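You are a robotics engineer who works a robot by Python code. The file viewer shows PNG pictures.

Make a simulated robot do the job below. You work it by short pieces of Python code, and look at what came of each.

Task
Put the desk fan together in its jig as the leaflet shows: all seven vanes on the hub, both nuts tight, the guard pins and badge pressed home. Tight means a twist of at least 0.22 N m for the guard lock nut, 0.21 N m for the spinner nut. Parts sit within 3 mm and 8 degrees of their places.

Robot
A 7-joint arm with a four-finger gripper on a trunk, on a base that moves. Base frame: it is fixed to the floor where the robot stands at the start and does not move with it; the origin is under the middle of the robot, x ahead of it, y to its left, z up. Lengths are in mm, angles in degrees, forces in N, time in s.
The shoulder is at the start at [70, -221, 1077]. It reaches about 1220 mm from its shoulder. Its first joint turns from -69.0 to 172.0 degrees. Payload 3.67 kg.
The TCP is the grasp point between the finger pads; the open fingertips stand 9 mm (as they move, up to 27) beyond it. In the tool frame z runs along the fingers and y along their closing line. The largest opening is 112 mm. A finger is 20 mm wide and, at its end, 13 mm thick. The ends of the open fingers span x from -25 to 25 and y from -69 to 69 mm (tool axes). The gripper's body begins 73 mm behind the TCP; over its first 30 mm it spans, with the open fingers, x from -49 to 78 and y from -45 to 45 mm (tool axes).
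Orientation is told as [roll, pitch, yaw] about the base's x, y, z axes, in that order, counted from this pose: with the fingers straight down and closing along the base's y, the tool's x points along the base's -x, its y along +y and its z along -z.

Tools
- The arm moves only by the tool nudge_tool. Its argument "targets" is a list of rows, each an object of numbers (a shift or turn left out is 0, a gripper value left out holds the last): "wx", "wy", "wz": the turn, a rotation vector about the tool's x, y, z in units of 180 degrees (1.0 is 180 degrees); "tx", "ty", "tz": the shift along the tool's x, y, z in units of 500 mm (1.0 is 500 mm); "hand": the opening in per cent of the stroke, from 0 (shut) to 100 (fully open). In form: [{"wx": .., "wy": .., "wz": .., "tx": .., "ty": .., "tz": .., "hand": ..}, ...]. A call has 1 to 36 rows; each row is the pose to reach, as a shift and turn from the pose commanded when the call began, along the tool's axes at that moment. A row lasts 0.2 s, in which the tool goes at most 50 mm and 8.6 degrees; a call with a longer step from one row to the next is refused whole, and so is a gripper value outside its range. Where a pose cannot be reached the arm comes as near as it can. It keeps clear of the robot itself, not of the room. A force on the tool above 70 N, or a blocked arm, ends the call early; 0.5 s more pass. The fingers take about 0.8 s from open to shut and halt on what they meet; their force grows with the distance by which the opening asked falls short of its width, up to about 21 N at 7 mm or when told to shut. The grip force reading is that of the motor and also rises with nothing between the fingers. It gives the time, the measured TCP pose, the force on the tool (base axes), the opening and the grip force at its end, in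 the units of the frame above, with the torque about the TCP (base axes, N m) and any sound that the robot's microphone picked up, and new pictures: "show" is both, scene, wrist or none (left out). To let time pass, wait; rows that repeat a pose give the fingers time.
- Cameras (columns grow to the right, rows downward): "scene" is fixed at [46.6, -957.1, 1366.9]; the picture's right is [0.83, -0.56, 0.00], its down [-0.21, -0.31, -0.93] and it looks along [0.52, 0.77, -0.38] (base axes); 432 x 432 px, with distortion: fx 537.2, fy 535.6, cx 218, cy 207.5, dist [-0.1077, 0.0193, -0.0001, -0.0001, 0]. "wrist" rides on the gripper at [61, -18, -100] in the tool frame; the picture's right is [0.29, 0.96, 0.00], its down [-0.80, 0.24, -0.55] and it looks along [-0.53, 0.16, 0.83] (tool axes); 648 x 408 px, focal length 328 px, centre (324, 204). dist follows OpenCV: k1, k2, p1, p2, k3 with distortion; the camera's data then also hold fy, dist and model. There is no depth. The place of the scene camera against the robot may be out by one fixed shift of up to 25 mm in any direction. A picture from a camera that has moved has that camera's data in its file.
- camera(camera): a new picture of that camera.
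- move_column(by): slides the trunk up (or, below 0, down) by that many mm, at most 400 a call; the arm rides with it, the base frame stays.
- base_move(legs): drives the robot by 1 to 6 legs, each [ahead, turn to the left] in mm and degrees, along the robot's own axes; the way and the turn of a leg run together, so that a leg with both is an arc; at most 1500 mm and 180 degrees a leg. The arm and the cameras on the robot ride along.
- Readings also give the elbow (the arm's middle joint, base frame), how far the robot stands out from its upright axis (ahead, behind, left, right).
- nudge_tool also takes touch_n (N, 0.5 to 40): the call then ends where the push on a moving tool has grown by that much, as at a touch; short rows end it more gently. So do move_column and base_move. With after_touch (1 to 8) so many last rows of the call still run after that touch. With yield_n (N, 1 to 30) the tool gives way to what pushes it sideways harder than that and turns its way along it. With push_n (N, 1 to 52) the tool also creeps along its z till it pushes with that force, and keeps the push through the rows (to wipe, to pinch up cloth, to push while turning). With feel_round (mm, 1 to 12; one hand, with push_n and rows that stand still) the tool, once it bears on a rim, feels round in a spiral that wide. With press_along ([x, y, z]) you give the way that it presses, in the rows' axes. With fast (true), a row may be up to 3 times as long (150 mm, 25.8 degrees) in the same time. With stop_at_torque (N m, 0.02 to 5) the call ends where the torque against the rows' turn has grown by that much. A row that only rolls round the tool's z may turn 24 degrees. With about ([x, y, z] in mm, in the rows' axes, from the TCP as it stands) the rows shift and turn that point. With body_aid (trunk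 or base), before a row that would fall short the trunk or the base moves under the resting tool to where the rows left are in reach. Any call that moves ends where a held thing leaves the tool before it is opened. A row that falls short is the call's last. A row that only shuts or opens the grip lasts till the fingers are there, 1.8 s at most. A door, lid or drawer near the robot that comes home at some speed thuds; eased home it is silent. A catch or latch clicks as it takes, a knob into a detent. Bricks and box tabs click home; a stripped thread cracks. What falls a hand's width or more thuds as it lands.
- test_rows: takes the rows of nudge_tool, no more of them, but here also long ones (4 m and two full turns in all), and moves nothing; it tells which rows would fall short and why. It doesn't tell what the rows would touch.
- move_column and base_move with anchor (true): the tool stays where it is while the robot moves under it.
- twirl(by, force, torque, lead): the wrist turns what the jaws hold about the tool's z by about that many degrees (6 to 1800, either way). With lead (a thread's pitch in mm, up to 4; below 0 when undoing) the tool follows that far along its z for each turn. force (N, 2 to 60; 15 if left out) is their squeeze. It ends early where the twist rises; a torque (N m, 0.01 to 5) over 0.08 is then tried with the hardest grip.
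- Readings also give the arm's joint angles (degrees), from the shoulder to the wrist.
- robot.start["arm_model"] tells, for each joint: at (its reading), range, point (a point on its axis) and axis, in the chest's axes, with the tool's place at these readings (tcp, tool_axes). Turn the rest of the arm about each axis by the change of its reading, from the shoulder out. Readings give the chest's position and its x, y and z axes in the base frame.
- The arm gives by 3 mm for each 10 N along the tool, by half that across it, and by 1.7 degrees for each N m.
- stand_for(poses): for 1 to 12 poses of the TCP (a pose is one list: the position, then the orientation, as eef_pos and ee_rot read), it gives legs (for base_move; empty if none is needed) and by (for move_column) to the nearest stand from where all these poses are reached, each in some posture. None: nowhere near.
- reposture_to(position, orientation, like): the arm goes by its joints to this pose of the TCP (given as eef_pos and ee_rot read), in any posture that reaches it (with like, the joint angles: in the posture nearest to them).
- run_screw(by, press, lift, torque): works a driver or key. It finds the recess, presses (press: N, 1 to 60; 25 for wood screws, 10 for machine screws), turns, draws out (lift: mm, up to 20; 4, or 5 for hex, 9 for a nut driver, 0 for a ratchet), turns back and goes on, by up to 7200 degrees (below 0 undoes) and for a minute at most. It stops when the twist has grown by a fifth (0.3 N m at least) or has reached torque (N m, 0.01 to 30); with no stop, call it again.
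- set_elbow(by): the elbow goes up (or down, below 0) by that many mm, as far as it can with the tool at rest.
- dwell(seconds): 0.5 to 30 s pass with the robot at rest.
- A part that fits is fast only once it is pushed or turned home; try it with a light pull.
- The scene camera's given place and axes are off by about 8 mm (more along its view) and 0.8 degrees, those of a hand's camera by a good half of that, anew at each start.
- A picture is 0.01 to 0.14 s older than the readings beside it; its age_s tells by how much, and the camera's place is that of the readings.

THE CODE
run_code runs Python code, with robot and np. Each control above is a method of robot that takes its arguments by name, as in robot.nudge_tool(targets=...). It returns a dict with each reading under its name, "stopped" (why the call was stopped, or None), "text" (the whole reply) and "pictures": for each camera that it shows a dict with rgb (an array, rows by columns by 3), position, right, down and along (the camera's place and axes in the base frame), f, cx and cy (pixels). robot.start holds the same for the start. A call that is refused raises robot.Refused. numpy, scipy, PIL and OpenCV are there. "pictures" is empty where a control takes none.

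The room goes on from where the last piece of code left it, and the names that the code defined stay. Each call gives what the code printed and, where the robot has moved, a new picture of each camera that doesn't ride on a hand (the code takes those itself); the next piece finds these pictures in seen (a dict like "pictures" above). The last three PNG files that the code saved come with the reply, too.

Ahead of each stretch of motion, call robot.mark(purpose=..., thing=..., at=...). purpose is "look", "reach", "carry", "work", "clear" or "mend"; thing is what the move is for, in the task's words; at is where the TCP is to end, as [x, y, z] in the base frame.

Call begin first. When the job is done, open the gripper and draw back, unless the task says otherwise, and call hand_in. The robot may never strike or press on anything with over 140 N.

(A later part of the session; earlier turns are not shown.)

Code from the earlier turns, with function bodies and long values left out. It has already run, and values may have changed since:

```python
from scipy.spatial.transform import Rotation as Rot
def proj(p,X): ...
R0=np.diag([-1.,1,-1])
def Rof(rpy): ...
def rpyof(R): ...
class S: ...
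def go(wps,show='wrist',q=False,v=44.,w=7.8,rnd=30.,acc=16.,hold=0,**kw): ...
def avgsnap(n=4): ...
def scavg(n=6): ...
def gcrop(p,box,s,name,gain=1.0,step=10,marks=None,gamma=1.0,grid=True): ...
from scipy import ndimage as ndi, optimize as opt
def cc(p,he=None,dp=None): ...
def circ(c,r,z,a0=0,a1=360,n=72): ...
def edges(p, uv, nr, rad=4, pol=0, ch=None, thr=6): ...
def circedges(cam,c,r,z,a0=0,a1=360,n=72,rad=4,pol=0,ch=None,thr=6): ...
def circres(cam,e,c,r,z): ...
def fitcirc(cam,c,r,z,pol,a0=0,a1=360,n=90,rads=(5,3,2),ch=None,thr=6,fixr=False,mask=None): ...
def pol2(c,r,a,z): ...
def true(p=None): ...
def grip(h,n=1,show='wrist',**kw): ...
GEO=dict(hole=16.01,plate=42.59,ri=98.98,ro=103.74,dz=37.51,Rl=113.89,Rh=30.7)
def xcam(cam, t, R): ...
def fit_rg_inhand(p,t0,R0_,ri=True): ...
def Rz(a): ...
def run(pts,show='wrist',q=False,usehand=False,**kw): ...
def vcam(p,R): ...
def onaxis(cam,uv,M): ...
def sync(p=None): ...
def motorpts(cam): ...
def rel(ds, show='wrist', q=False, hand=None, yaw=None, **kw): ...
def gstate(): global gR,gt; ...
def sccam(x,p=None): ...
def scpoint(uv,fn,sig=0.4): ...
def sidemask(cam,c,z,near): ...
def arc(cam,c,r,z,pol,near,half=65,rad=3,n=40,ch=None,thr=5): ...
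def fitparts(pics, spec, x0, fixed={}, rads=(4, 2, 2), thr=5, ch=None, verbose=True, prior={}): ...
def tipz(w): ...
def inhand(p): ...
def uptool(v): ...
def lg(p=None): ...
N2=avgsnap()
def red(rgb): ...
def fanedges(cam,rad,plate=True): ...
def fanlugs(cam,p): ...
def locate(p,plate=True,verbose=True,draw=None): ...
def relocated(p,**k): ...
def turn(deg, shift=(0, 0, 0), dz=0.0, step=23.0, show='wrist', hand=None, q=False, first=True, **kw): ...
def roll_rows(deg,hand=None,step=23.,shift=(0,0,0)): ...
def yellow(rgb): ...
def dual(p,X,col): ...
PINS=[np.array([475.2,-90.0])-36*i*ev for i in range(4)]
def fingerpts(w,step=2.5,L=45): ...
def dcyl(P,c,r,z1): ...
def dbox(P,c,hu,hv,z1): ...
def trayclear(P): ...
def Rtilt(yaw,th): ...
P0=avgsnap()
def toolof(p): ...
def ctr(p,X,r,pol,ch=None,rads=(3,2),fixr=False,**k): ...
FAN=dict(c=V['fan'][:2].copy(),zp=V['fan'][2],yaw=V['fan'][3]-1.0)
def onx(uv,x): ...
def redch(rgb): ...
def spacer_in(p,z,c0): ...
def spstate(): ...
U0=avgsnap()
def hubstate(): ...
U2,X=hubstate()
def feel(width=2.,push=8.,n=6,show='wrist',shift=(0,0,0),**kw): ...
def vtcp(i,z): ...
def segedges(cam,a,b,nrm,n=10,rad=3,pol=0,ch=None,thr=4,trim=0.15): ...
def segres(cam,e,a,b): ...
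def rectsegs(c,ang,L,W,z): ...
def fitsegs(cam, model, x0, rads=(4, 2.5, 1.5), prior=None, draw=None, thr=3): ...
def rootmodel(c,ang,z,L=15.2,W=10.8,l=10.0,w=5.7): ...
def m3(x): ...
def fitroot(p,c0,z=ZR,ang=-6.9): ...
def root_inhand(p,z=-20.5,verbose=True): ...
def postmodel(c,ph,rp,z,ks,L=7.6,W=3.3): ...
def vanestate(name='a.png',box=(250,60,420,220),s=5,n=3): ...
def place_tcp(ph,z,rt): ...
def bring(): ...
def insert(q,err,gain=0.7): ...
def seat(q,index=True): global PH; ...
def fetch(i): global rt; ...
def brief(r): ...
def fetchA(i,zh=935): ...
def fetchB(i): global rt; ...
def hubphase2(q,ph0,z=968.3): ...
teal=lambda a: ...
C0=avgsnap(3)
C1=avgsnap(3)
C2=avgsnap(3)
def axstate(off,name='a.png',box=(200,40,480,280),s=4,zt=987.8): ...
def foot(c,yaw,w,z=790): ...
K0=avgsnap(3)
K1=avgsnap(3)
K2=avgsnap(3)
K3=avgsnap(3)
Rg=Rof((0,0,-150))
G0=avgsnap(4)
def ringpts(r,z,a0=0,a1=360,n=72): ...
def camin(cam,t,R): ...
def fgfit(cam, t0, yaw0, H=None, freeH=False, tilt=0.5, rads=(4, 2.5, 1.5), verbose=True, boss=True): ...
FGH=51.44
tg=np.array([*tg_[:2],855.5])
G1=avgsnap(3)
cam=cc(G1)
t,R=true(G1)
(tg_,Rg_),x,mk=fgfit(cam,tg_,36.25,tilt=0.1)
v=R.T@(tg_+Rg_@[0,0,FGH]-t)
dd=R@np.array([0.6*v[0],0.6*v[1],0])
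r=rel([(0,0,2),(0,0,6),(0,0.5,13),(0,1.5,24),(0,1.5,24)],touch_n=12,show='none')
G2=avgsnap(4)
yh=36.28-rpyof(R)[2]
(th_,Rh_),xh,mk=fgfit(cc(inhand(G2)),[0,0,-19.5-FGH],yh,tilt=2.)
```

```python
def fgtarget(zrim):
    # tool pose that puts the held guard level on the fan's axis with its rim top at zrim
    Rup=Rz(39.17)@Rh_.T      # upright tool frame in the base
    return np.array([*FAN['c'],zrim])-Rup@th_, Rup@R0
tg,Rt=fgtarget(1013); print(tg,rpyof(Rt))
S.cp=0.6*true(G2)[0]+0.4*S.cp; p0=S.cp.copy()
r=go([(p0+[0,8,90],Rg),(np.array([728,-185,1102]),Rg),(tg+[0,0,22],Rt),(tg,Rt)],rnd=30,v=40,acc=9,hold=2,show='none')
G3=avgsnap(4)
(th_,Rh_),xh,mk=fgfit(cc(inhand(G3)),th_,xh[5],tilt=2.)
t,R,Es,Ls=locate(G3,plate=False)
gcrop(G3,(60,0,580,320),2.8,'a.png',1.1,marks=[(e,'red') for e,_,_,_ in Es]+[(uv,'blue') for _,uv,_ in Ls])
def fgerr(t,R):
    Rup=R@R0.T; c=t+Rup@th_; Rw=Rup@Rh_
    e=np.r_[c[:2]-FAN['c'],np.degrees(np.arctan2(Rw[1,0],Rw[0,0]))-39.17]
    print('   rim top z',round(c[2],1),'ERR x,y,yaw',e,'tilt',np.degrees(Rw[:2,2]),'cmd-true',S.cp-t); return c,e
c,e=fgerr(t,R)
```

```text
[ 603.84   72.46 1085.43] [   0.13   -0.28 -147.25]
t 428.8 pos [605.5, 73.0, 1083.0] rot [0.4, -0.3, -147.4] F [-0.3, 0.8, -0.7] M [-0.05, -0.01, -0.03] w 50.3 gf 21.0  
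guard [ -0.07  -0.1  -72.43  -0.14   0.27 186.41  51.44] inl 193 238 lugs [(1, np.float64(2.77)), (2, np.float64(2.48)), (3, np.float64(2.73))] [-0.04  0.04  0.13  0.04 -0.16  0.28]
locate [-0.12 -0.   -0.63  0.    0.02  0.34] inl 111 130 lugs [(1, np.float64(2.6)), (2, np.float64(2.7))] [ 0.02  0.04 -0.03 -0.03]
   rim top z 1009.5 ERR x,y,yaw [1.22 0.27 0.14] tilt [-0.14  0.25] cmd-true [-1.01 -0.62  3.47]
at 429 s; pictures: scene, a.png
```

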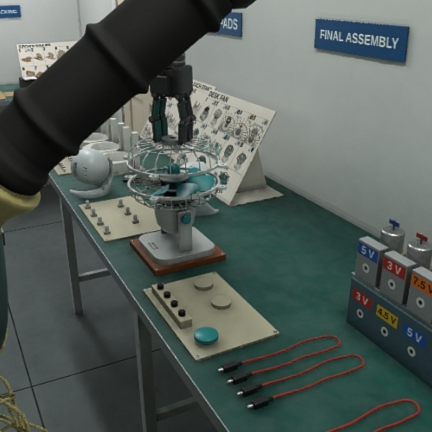

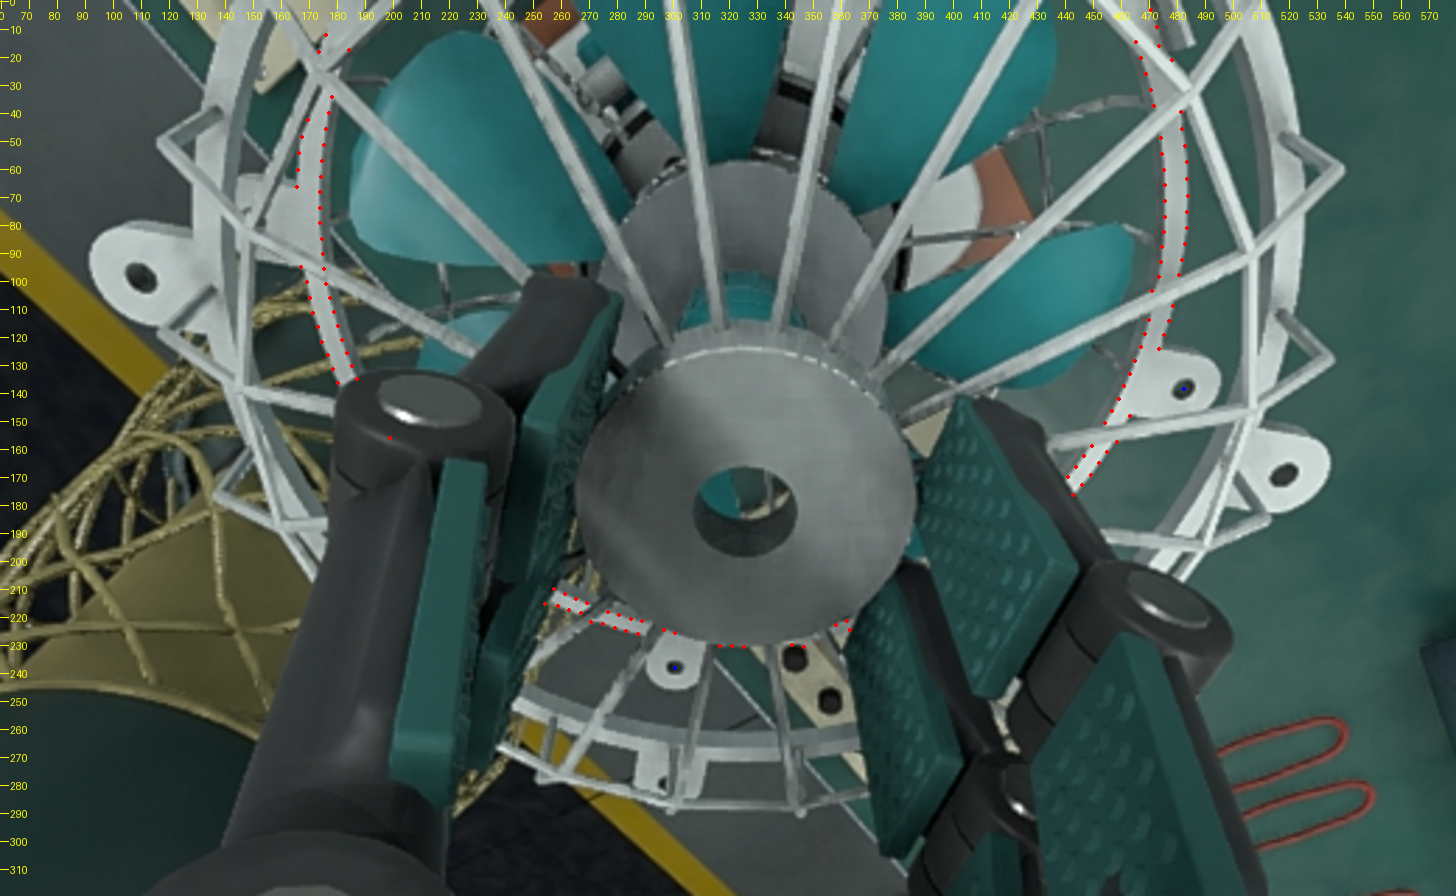

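```python
dx,dy=-0.55*e[:2]; D=976.0-c[2]-1.7
r=rel([(dx*.5,dy*.5,D*.12),(dx,dy,D*.35),(dx,dy,D*.6),(dx,dy,D*.82),(dx,dy,D*.95),(dx,dy,D),(dx,dy,D)],yaw=[-0.5*e[2]]*7,show='none')
G4=avgsnap(4)
(th_,Rh_),xh,mk=fgfit(cc(inhand(G4)),th_,xh[5],tilt=2.)
t,R,Es,Ls=locate(G4,plate=False)
gcrop(G4,(60,0,580,320),2.8,'a.png',1.1,marks=[(e,'red') for e,_,_,_ in Es]+[(uv,'blue') for _,uv,_ in Ls])
c,e=fgerr(t,R); fgerr(*true(G4))
```

```text
t 430.5 pos [604.6, 74.5, 1048.6] rot [0.3, -0.4, -147.5] F [-0.2, 0.0, -1.9] M [0.02, 0.02, -0.01] w 50.3 gf 20.1  
guard [ -0.04  -0.09 -72.45  -0.13   0.29 186.4   51.44] inl 200 241 lugs [(1, np.float64(2.77)), (2, np.float64(2.48)), (3, np.float64(2.72))] [-0.02  0.03  0.09  0.03 -0.2   0.38]
locate [ 1.49  4.52  0.13 -1.68 -0.01  0.  ] inl 87 124 lugs [] []
   rim top z 976.2 ERR x,y,yaw [ 2.26  3.75 -0.26] tilt [-0.08  1.93] cmd-true [-2.84 -6.4   1.61]
   rim top z 976.0 ERR x,y,yaw [ 0.76  1.36 -0.25] tilt [-0.08  0.25] cmd-true [-1.35 -1.89  1.73]
at 430 s; pictures: scene, a.png
```

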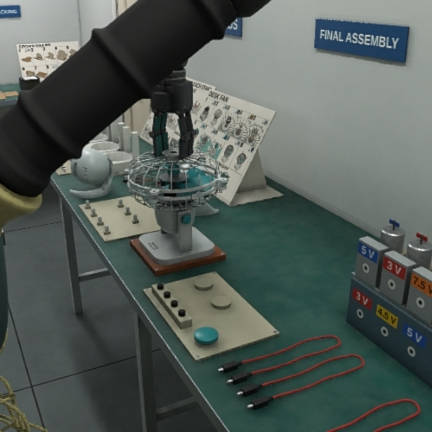

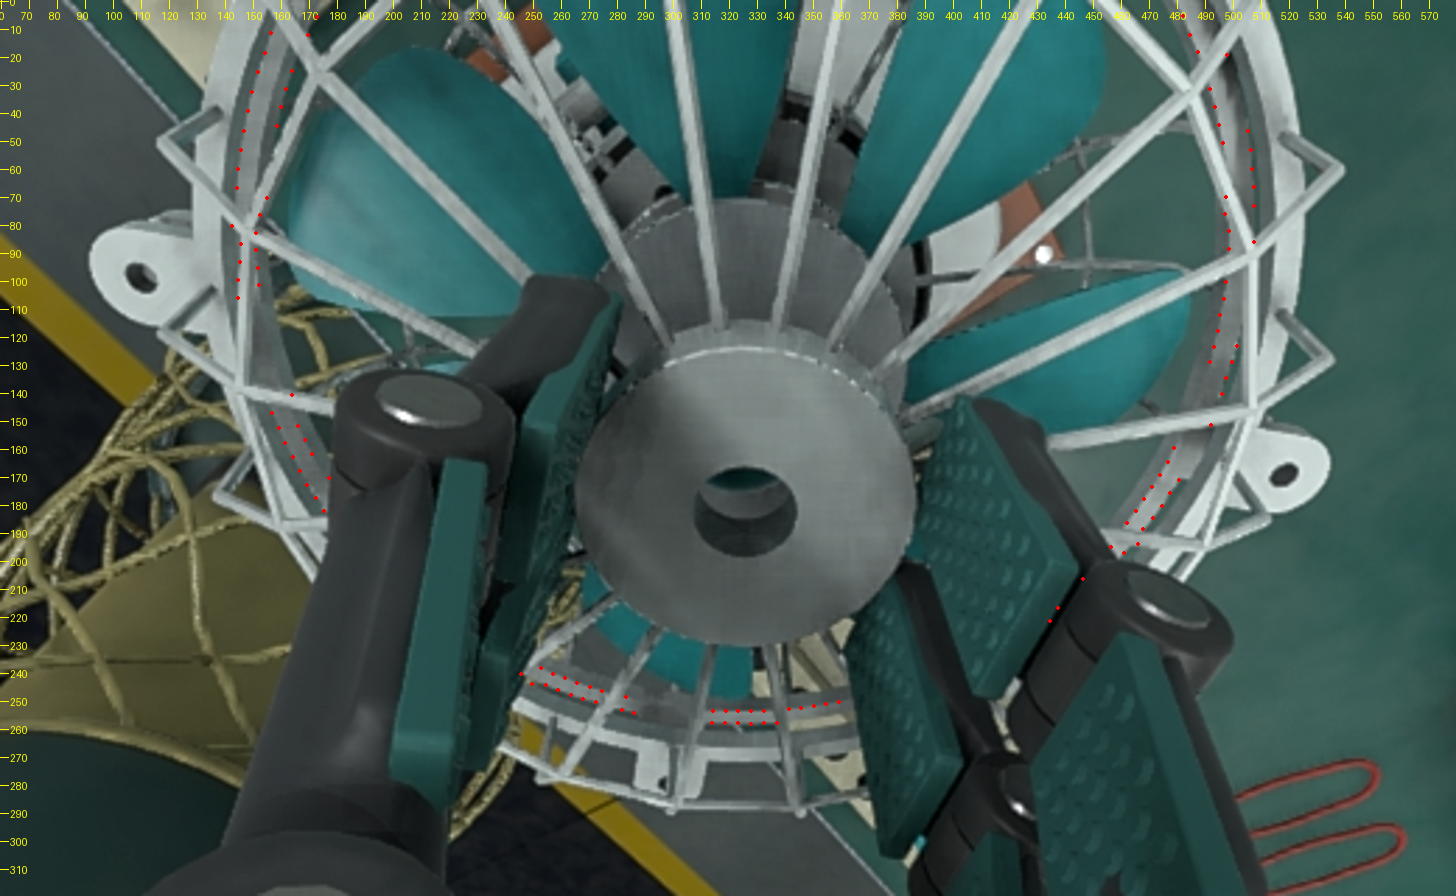

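```python
def locate_in(p,x0=(0,0,0)):
    x=np.array(x0,float); z=FAN['zp']+GEO['dz']
    for rad in(3,2,1.5):
        cam=cc(p,dp=np.r_[x,0,0,0]); g=cam['rgb'][...,0].astype(float)
        e=circedges(cam,FAN['c'],GEO['ri'],z,n=360,rad=rad,pol=1,ch=g,thr=4)
        f=lambda x:np.r_[circres(cc(p,dp=np.r_[x,0,0,0]),e,FAN['c'],GEO['ri'],z)+0.17,x[2]*0.5]
        s=opt.least_squares(f,x,loss='cauchy',f_scale=0.3); x=s.x
    inl=np.abs(s.fun[:-1])<.5; print('inner-edge fit',x,inl.sum(),len(inl)); t,R=p['T']; return t+x,R,e[inl]
t,R,ee=locate_in(G4); c,e=fgerr(t,R)
gcrop(G4,(100,0,560,300),3.2,'a.png',1.1,marks=[(ee,'red')])
t_,R_,_=locate_in(G3); fgerr(t_,R_)
```

```text
inner-edge fit [ 1.04 -0.77 -0.21] 119 135
   rim top z 975.8 ERR x,y,yaw [ 1.8   0.59 -0.25] tilt [-0.08  0.25] cmd-true [-2.39 -1.12  1.94]
inner-edge fit [-0.2  -0.05 -0.55] 116 138
   rim top z 1009.6 ERR x,y,yaw [ 1.15  0.2  -0.21] tilt [-0.18  0.25] cmd-true [ -1.61  -0.73 -31.84]
at 430 s; pictures: a.png
```

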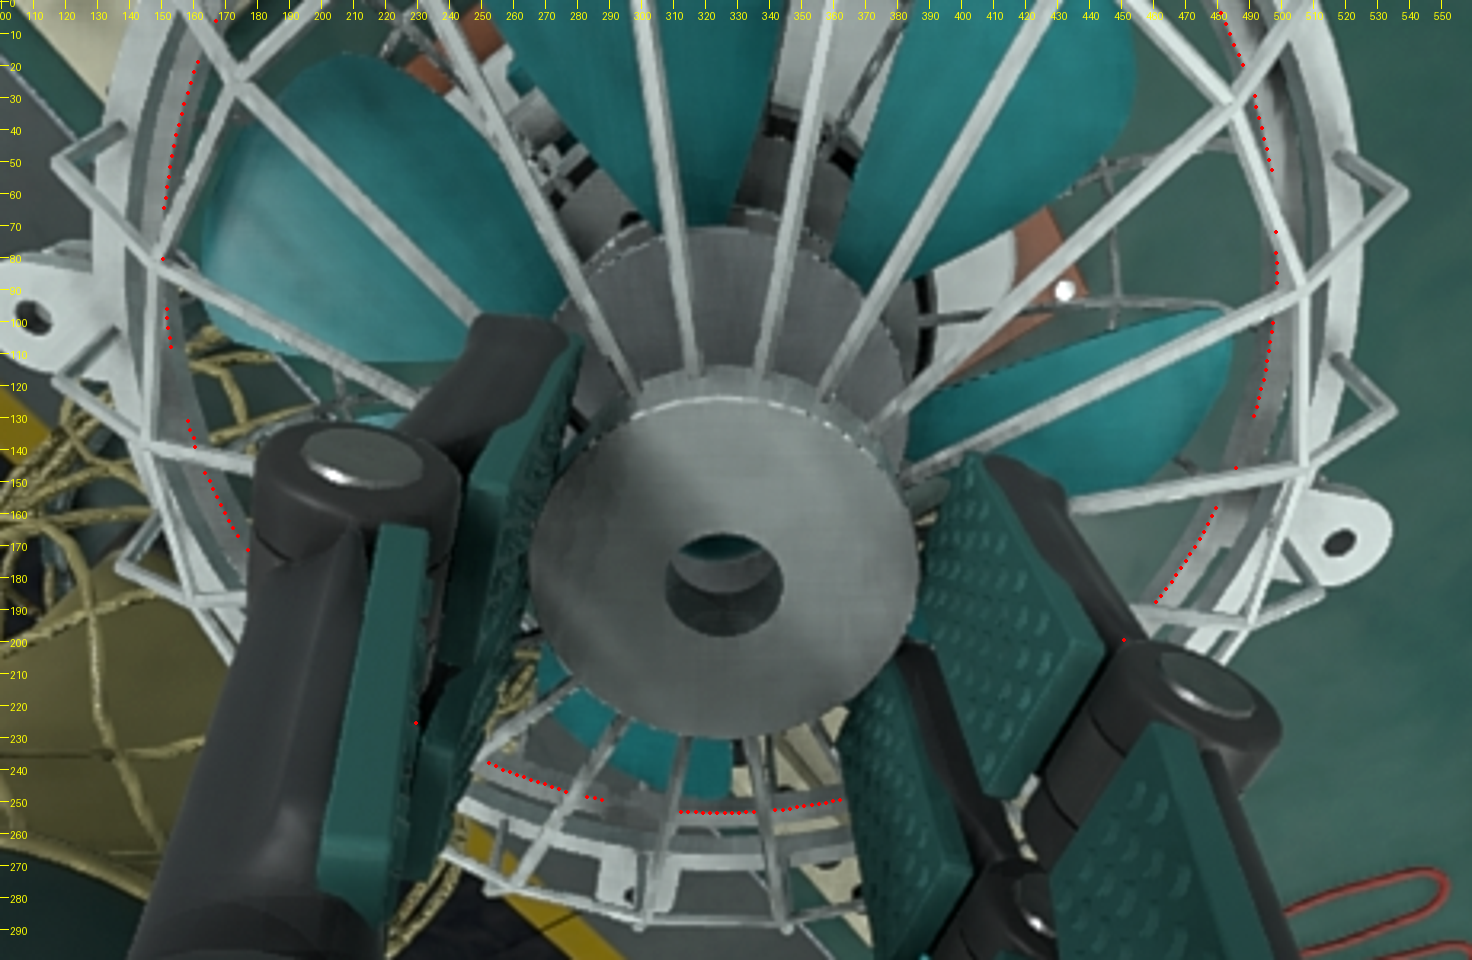

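```python
dx,dy=-0.7*e[:2]
r=rel([(dx,dy,z) for z in(-1,-2.5,-4.5,-6.5,-8.5,-10,-11.5,-13,-14.5,-16,-17.5)],touch_n=5,show='none')
G5=avgsnap(4)
(th_,Rh_),xh,mk=fgfit(cc(inhand(G5)),th_,xh[5],tilt=2.)
c,e=fgerr(*true(G5))
t,R,ee=locate_in(G5); c,e=fgerr(t,R)
gcrop(G5,(60,0,580,320),2.8,'a.png',1.1,marks=[(ee,'red')])
ps6=scavg(); gcrop(ps6,(115,130,235,230),10,'b.png',1.2)
```

```text
t 432.6 pos [604.1, 73.5, 1037.6] rot [0.1, -0.3, -147.5] F [-0.7, 0.3, 0.1] M [0.04, -0.01, 0.02] w 50.3 gf 21.3 STOP: stopped in row 8: the force on the tool changed by as much as was asked; the commanded pos
guard [ -0.15  -0.11 -72.44  -0.13   0.42 186.47  51.44] inl 200 246 lugs [(1, np.float64(2.74)), (2, np.float64(2.43)), (3, np.float64(2.73))] [ 0.02  0.02  0.15  0.04 -0.14  0.34]
   rim top z 965.2 ERR x,y,yaw [ 0.1   0.86 -0.16] tilt [-0.14 -0.13] cmd-true [ 0.26  0.27 -0.04]
inner-edge fit [0.76 0.01 0.79] 37 54
   rim top z 966.0 ERR x,y,yaw [ 0.86  0.87 -0.16] tilt [-0.14 -0.13] cmd-true [-0.5   0.25 -0.84]
at 433 s; pictures: scene, a.png, b.png
```

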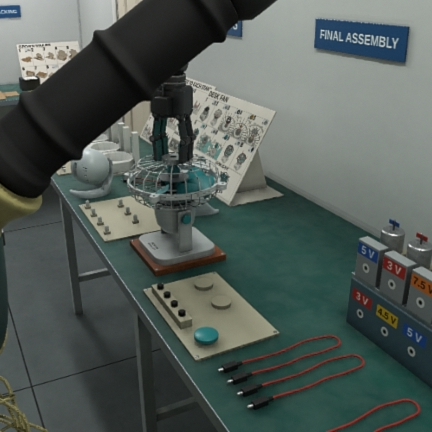

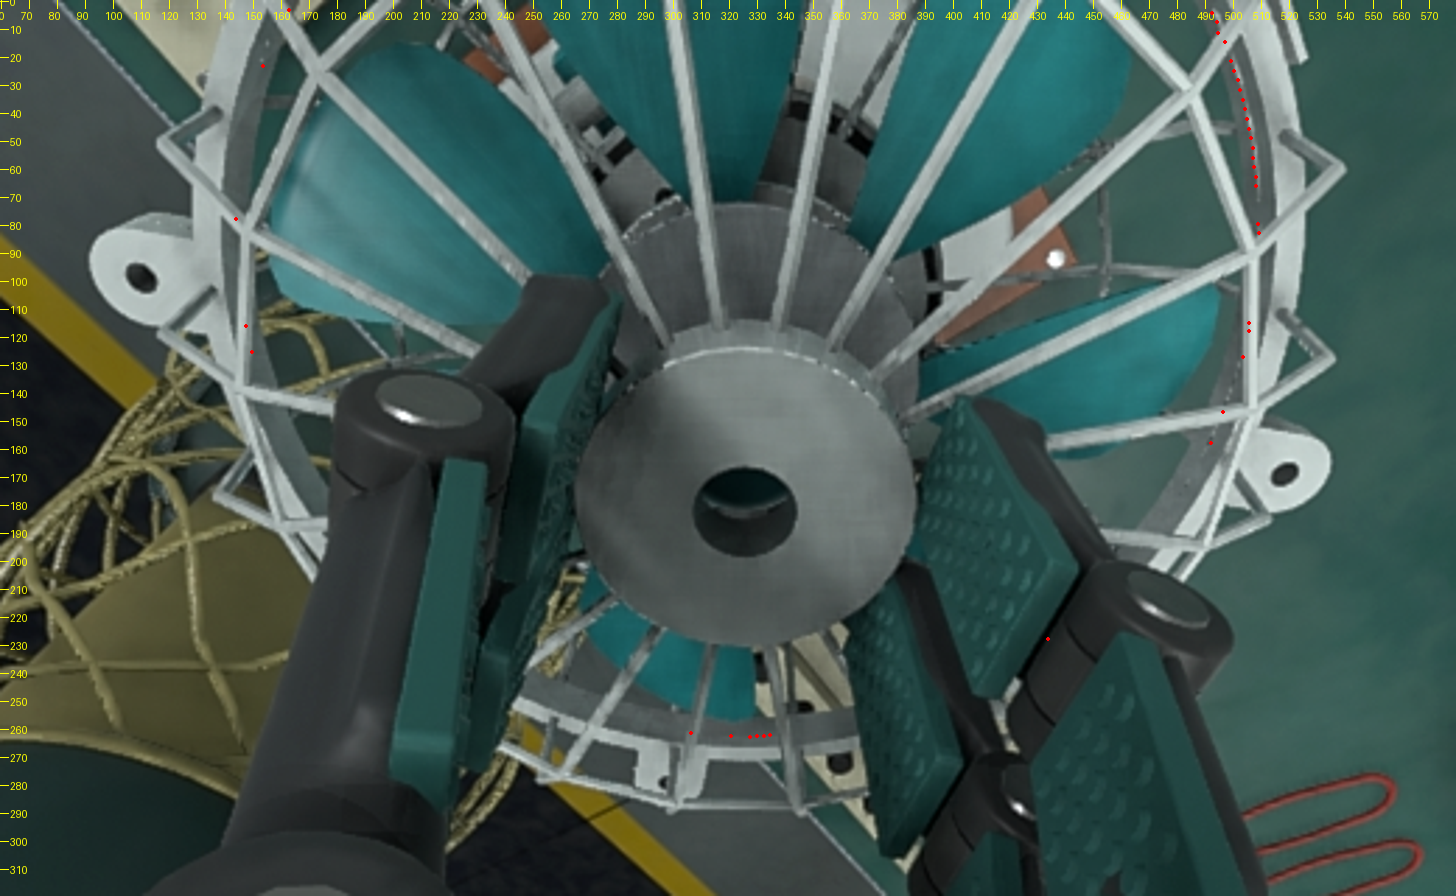

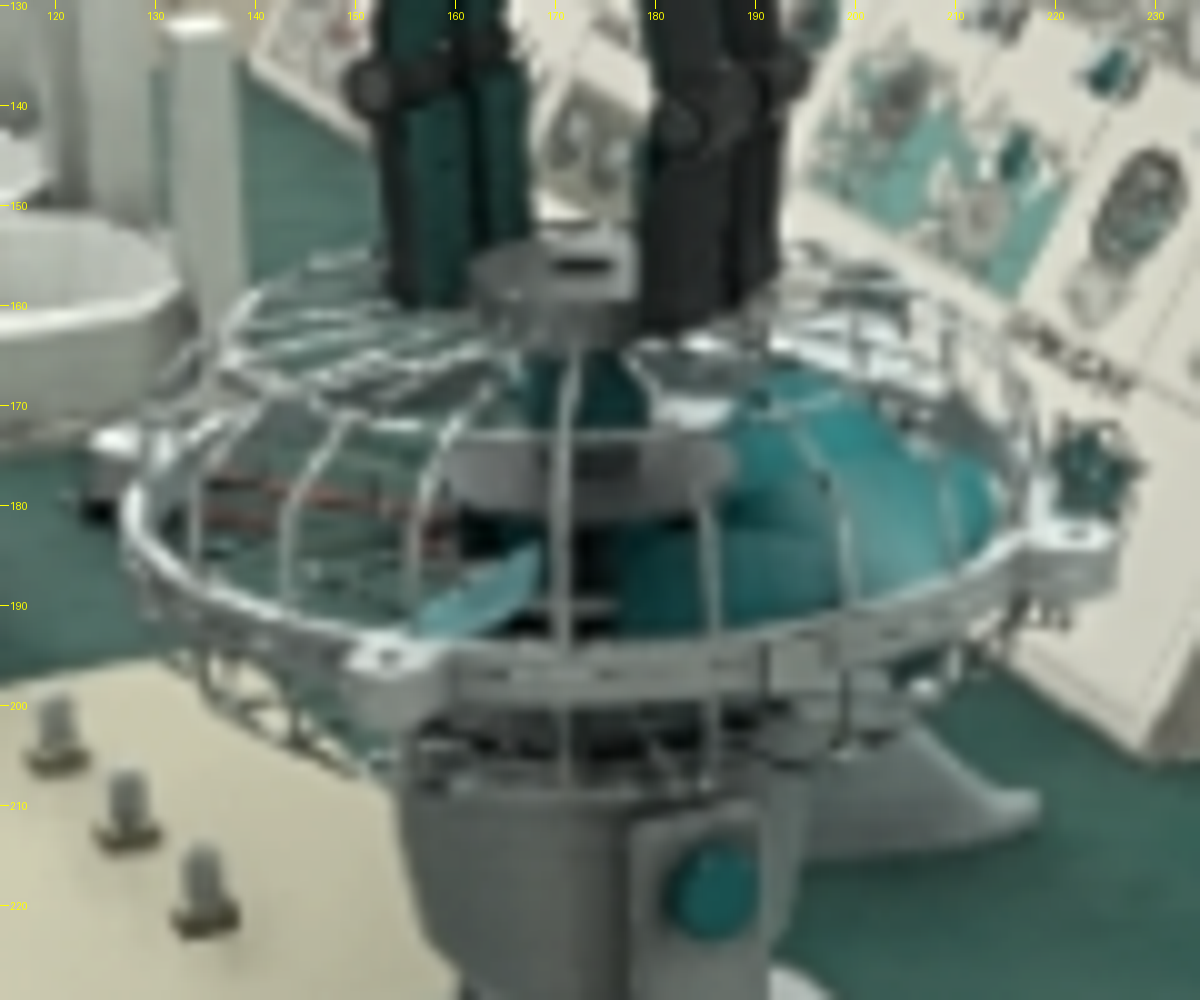

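```python
q3=relocated(G3,plate=False,verbose=False)
def botedges(cam,z,rad):
    a=cam['rgb'].astype(float); g=a[...,0]-0.0*a[...,1]
    return circedges(cam,FAN['c'],GEO['ri'],z,n=360,rad=rad,pol=1,ch=g,thr=2.5)
cam=cc(q3)
for z0 in(955.3,):
    e=botedges(cam,z0,1.5); s=opt.least_squares(lambda x:circres(cam,e,FAN['c'],GEO['ri'],x[0])+0.17,[z0],loss='cauchy',f_scale=.3); print(s.x,(abs(s.fun)<.4).sum(),len(e))
zb=s.x[0]
def locate_bot(p,zt=None):
    t0,R=p['T']; x=np.zeros(3); x[2]=0 if zt is None else zt-t0[2]; xz=x[2]
    for rad in(2.5,2,1.5):
        cam=cc(p,dp=np.r_[x,0,0,0]); e=botedges(cam,zb,rad)
        f=lambda x:np.r_[circres(cc(p,dp=np.r_[x,0,0,0]),e,FAN['c'],GEO['ri'],zb)+0.17,(x[2]-xz)*2]
        s=opt.least_squares(f,x,loss='cauchy',f_scale=0.3); x=s.x
    inl=np.abs(s.fun[:-1])<.5; print('bottom-edge fit',x,inl.sum(),len(inl)); return t0+x,R,e[inl]
t,R,ee=locate_bot(G4); fgerr(t,R)
t,R,ee=locate_bot(G5,1037.75); c,e=fgerr(t,R)
gcrop(G5,(80,0,220,200),6,'a.png',1.3,marks=[(ee,'red')],gamma=0.8)
gcrop(G5,(420,0,560,220),6,'b.png',1.3,marks=[(ee,'red')],gamma=0.8)
gcrop(G5,(230,230,390,310),8,'c.png',1.3,marks=[(ee,'red')],gamma=0.8)
```

```text
[954.39] 58 75
bottom-edge fit [ 1.09 -0.72 -0.18] 99 132
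   rim top z 975.8 ERR x,y,yaw [ 1.93  0.71 -0.18] tilt [-0.18  0.18] cmd-true [ -1.51   0.02 -10.68]
bottom-edge fit [ 0.26 -0.79  1.17] 107 142
   rim top z 966.4 ERR x,y,yaw [ 0.36  0.07 -0.16] tilt [-0.14 -0.13] cmd-true [ 0.01  1.05 -1.21]
at 433 s; pictures: a.png, b.png, c.png
```

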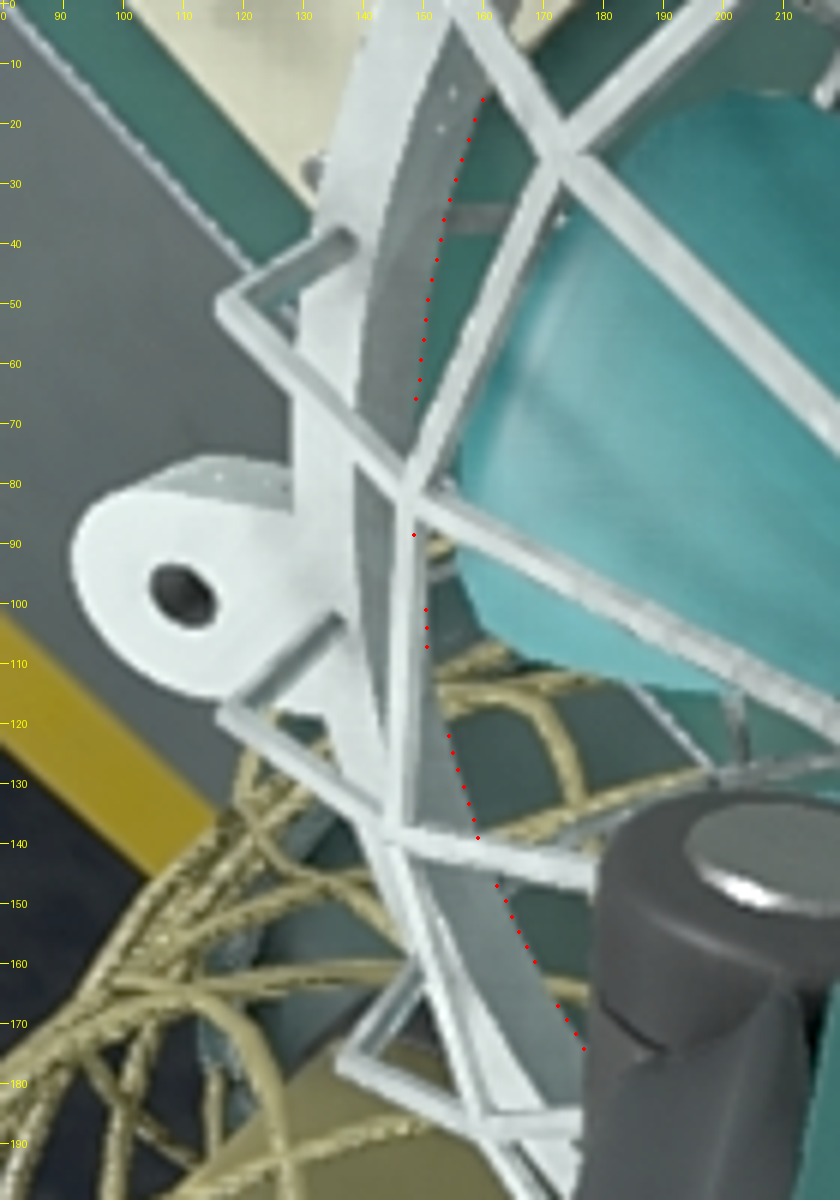

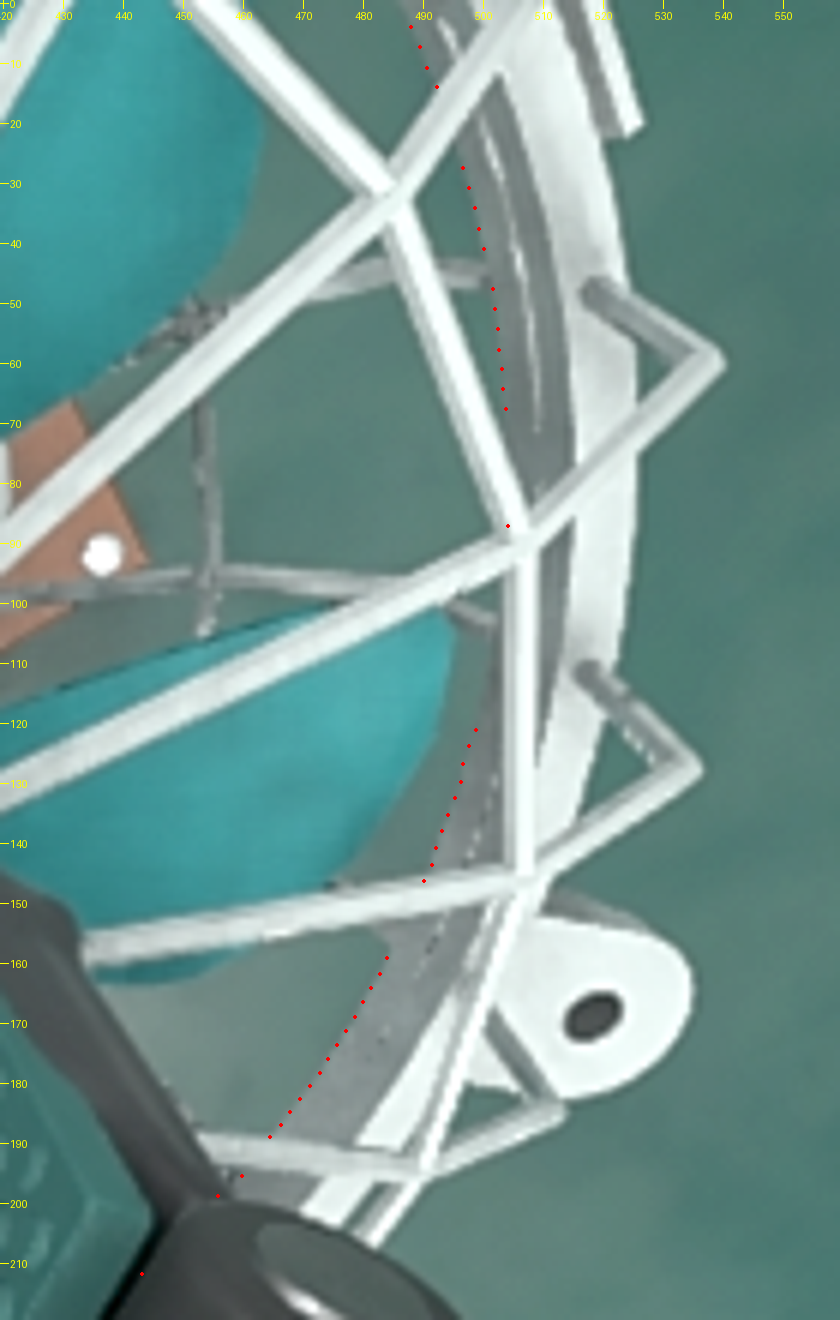

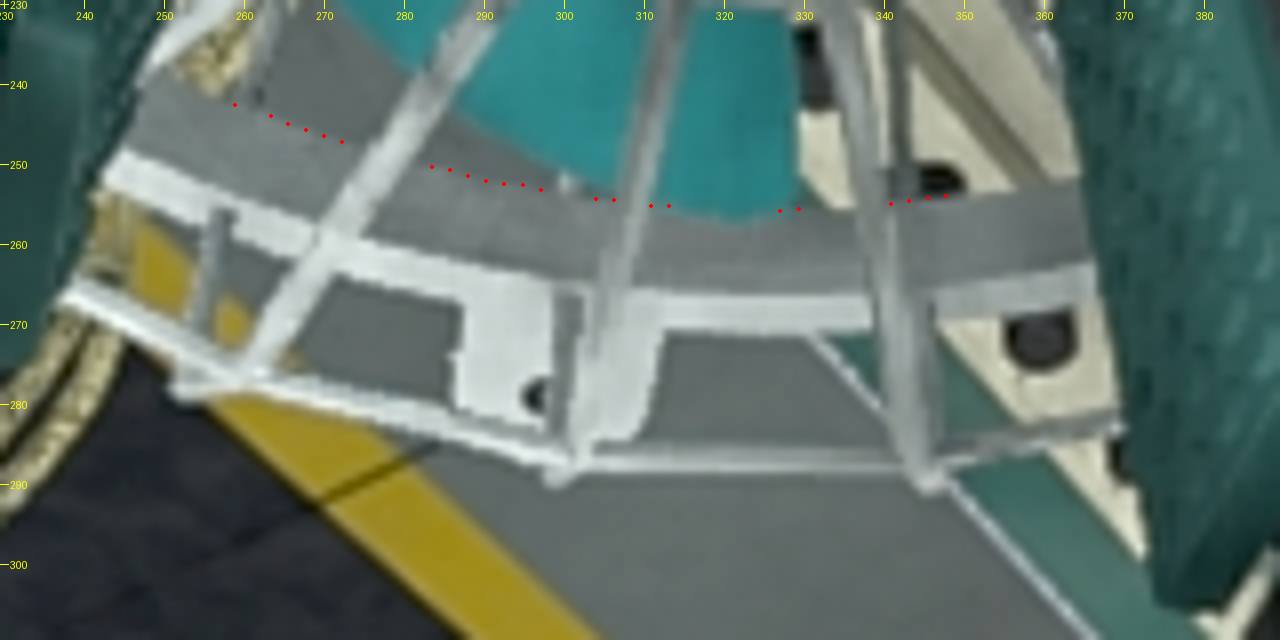

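```python
print(PINS)
PF=[]
for i,pics in((3,[K0,K1,K2,K3,P0]),(2,[K0,K1,K3,P0,C0]),(1,[K0,P0,C0,U0]),(0,[P0,U0,U2,N2])):
    c=PINS[i]
    d,Es=fitparts(pics,[('r','zt',1,False,75),('r','zb',1,True,60)],dict(cx=c[0],cy=c[1],zt=806,zb=798,r=6.7),rads=(4,2.5,1.5),thr=4); PF.append(d)
    if i==3:
        gcrop(K2,(345,55,425,135),12,'a.png',2.2,gamma=0.7,marks=[(e,'red') for k,_,_,_,e in Es if k==2])
    if i==2:
        uv=proj(cc(C0),[[d['cx'],d['cy'],803]])[0].astype(int)
        gcrop(C0,(uv[0]-50,uv[1]-60,uv[0]+50,uv[1]+40),10,'b.png',2.2,gamma=0.7,marks=[(e,'red') for k,_,_,_,e in Es if k==4])
gcrop(G0,(0,260,100,360),10,'c.png',2.0,gamma=0.7)
```

```text
[array([475.2, -90. ]), array([ 471.06, -125.76]), array([ 466.92, -161.52]), array([ 462.79, -197.28])]
{'cx': 462.44, 'cy': -196.03, 'zt': 810.31, 'zb': 802.88, 'r': 6.88} inl 0.55 315
{'cx': 467.17, 'cy': -159.99, 'zt': 809.06, 'zb': 801.51, 'r': 6.97} inl 0.59 352
{'cx': 469.21, 'cy': -124.63, 'zt': 806.76, 'zb': 798.59, 'r': 6.88} inl 0.69 190
{'cx': 473.34, 'cy': -88.54, 'zt': 808.55, 'zb': 796.45, 'r': 6.7} inl 0.78 130
at 433 s; pictures: a.png, b.png, c.png
```

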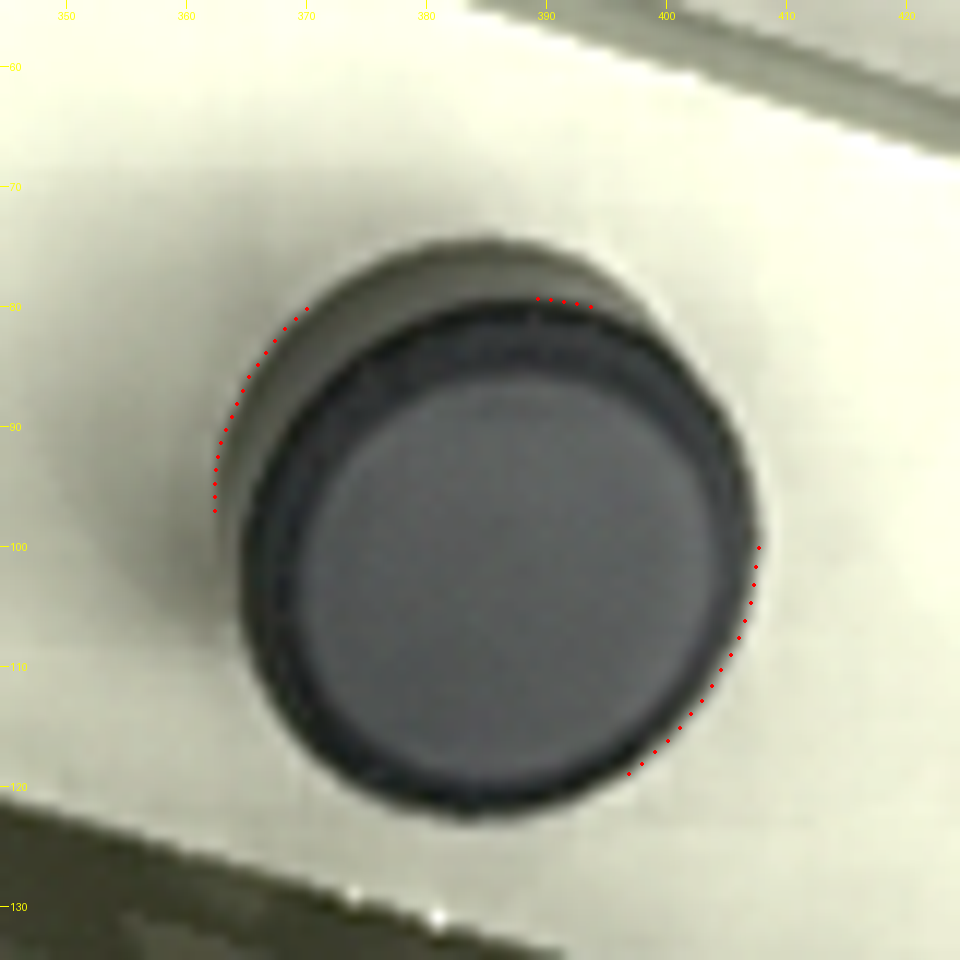

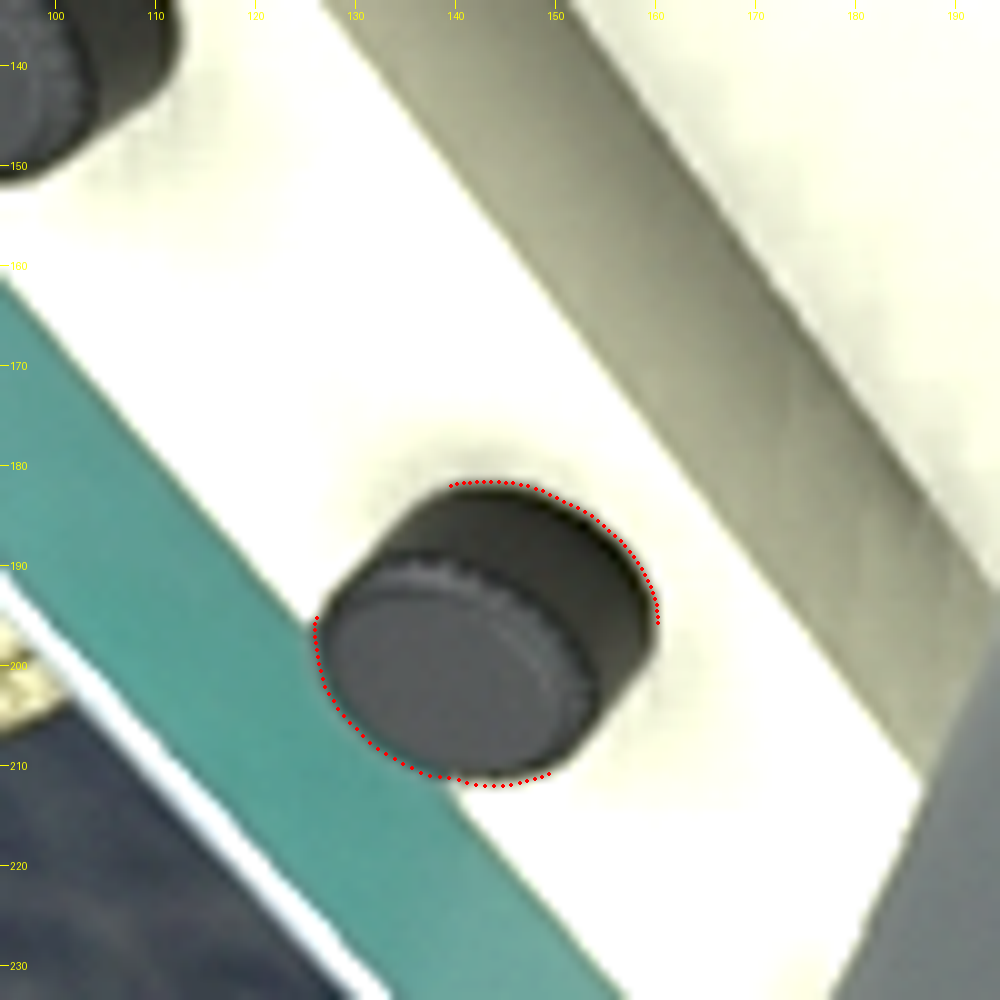

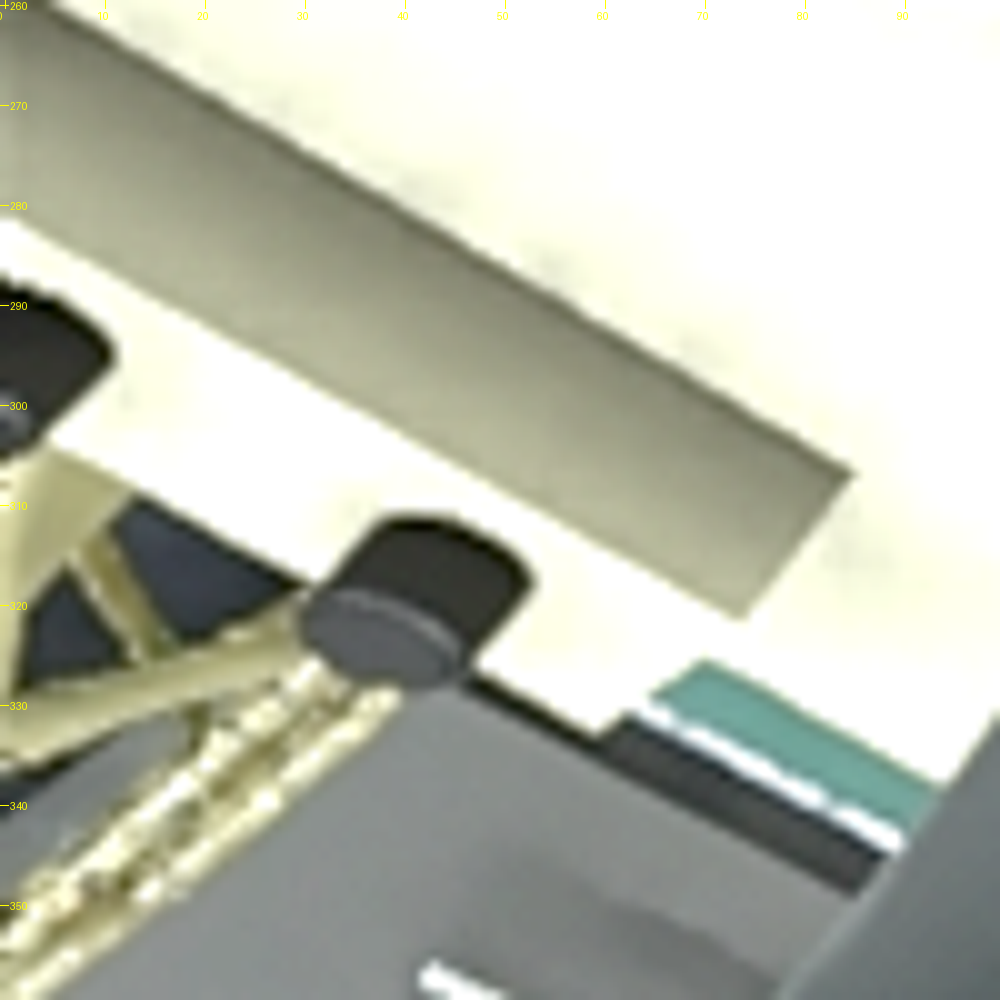

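```python
from scipy.spatial import ConvexHull
def hullof(cam,c,prof,n=72):
    uv=np.vstack([proj(cam,circ(c,r,z,n=n)) for r,z in prof]); return ConvexHull(uv)
def hulldist(h,e): return (e@h.equations[:,:2].T+h.equations[:,2]).max(1)
def hulledges(cam,h,rad,pol=1,ch=None,thr=5,step=1.5):
    V=h.points[h.vertices]; V=np.vstack([V,V[:1]]); s=np.r_[0,np.cumsum(np.linalg.norm(np.diff(V,axis=0),axis=1))]
    u=np.arange(0,s[-1],step); P=np.c_[np.interp(u,s,V[:,0]),np.interp(u,s,V[:,1])]
    T=np.roll(P,-1,0)-np.roll(P,1,0); T/=np.linalg.norm(T,axis=1)[:,None]; N=np.c_[T[:,1],-T[:,0]]; N*=np.sign(((P-P.mean(0))*N).sum(1))[:,None]
    e,ok=edges(cam,P,N,rad,pol,ch,thr); return e[ok]
def pinprof(zb,h=10.,r=7.): return [(r,zb),(r,zb+h-1.2),(r-1.2,zb+h)]
views=[(K0,(3,2,1)),(K1,(3,2)),(K2,(3,2)),(K3,(3,2)),(P0,(3,2,0)),(C0,(2,1)),(C1,(2,1)),(C2,(2,1)),(U0,(1,0)),(U2,(3,2)),(N2,(3,2,1))]
x=np.r_[np.array([[473.5,-89],[469.3,-124.8],[465.3,-160.5],[461.2,-196.3]]).ravel(),798,10,7,np.zeros(3*len(views))]
for rad in(5,3,2):
    obs=[]
    for k,(p,ids) in enumerate(views):
        cam=cc(p,dp=np.r_[x[11+3*k:14+3*k],0,0,0])
        for i in ids:
            e=hulledges(cam,hullof(cam,x[2*i:2*i+2],pinprof(*x[8:11])),rad,thr=8,step=3)
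            if len(e)>5: obs.append((k,i,e))
    def f(x):
        cams=[cc(p,dp=np.r_[x[11+3*k:14+3*k],0,0,0]) for k,(p,_) in enumerate(views)]
        return np.concatenate([hulldist(hullof(cams[k],x[2*i:2*i+2],pinprof(*x[8:11]),n=48),e)+0.15 for k,i,e in obs]+[x[11:]/0.7*0.5])
    s=opt.least_squares(f,x,loss='cauchy',f_scale=0.5,max_nfev=12); x=s.x
print(x[:8].reshape(4,2),x[8:11],(abs(s.fun)<.5).mean()); print(x[11:].reshape(-1,3).round(1).T)
PINS=list(x[:8].reshape(4,2)); PZ,PHH,PR=x[8:11]
```

```text
[[ 474.82  -88.81]
 [ 470.68 -124.49]
 [ 466.55 -160.23]
 [ 462.39 -195.93]] [801.63   9.05   6.88] 0.991304347826087
[[-0.1 -0.5  0.7 -0.2  1.1 -0.2 -0.5  0.3 -0.1 -0.   0.6]
 [-0.1  0.1 -0.3  0.3  0.2  0.1 -0.5  0.4  0.1 -0.1 -0.5]
 [-0.3 -0.5  0.1  0.  -0.7  1.   0.2  0.2 -0.7  0.2  0.6]]
at 433 s; pictures: none, as the robot has not moved
```

```python
XP=18.
def pinfit(p,c0,zb=None,rads=(6,3,1.5),thr=6,verbose=True):
    zb=PZ if zb is None else zb; cam=cc(p); x=np.array(c0,float)
    for rad in rads:
        e=hulledges(cam,hullof(cam,x,pinprof(zb,PHH,PR)),rad,thr=thr)
        s=opt.least_squares(lambda x:hulldist(hullof(cam,x,pinprof(zb,PHH,PR),n=48),e)+0.15,x,loss='cauchy',f_scale=0.5); x=s.x
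    inl=abs(s.fun)<.6
    if verbose: print('pin',x,inl.sum(),len(e))
    return x,e[inl]
def pintcp(i,R,z): return np.array([*(PINS[i]-(R@[XP,0,0])[:2]),z])
def pindown(i,Rp):
    p=avgsnap(3); x,e=pinfit(p,PINS[i]); t,R=true(p); print('   cmd-true',S.cp-t)
    gcrop(p,(240,20,440,200),4,'c.png',1.6,marks=[(e,'red')])
    assert np.linalg.norm(x-PINS[i])<3.5
    tg=np.array([*(x-(Rp@[XP,0,0])[:2]),830.9]); S.cp=0.35*t+0.65*S.cp
    r=go([(tg+[0,0,9],Rp),(tg,Rp)],v=9,acc=5,rnd=5,hold=1,show='none')
    p=avgsnap(3); x,e=pinfit(p,x); t,R=true(p); v=R.T@(np.array([*x,PZ])-t); print('   head bottom in tool',v,'cmd-true',S.cp-t)
    gcrop(p,(270,50,430,220),5,'b.png',1.6,marks=[(e,'red')])
    return v,R
robot.mark(purpose='clear',thing='front guard',at=[*FAN['c'],1066])
r=grip(56,1,show='none')
G6=avgsnap(3); t6,R6=true(G6)
(tq,Rq),xq,mk=fgfit(cc(G6),[*FAN['c'],966],39.17,tilt=0.2)
Rp=Rof((0,0,-186.6)); h=pintcp(3,Rp,850)
robot.mark(purpose='reach',thing='guard pin',at=list(pintcp(3,Rp,830.8)))
p0=S.cp.copy()
r=go([(p0+[0,0,36],S.cR,56),(np.array([490,-135,1050]),Rof((0,0,-170)),22),(h+[0,0,75],Rp,21),(h,Rp,21)],rnd=22,acc=14,hold=1,show='none')
print(r['joint angles'],r['elbow'])
v,R=pindown(3,Rp)
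```

```text
t 433.2 pos [605.1, 74.3, 1039.0] rot [0.1, -0.3, -147.5] F [0.9, -0.1, -0.7] M [-0.05, -0.01, 0.01] w 62.5 gf 0.0  
guard [604.08  73.67 966.65   0.12  -0.15  38.94  51.44] inl 188 235 lugs [(1, np.float64(2.76)), (2, np.float64(2.37)), (3, np.float64(2.72))] [ 0.    0.04  0.23 -0.04 -0.26  0.3 ]
t 436.3 pos [449.2, -196.6, 892.8] rot [0.0, -0.3, 173.5] F [1.0, 0.0, 0.7] M [-0.01, -0.02, -0.02] w 24.9 gf 0.0  
   > out of reach, approached as far as the arm can: row 13 (row 13: joint 4 at its end (1 is at the shoulder); short by 28.0 mm and 0.0 degrees)
[138.9, 51.1, 41.3, 143.8, 102.9, 63.6, 83.3] [318.5, -611.7, 1319.9]
pin [ 462.96 -195.72] 57 57
   cmd-true [ -4.37   2.72 -42.84]
t 437.8 pos [449.3, -193.2, 858.7] rot [0.0, -0.3, 173.6] F [0.2, 0.1, 0.0] M [0.01, -0.01, 0.02] w 24.9 gf 0.0  
pin [ 462.99 -194.66] 66 67
   head bottom in tool [14.18 -0.27 56.84] cmd-true [ -4.04  -0.29 -27.62]
at 438 s; pictures: scene, c.png, b.png
```

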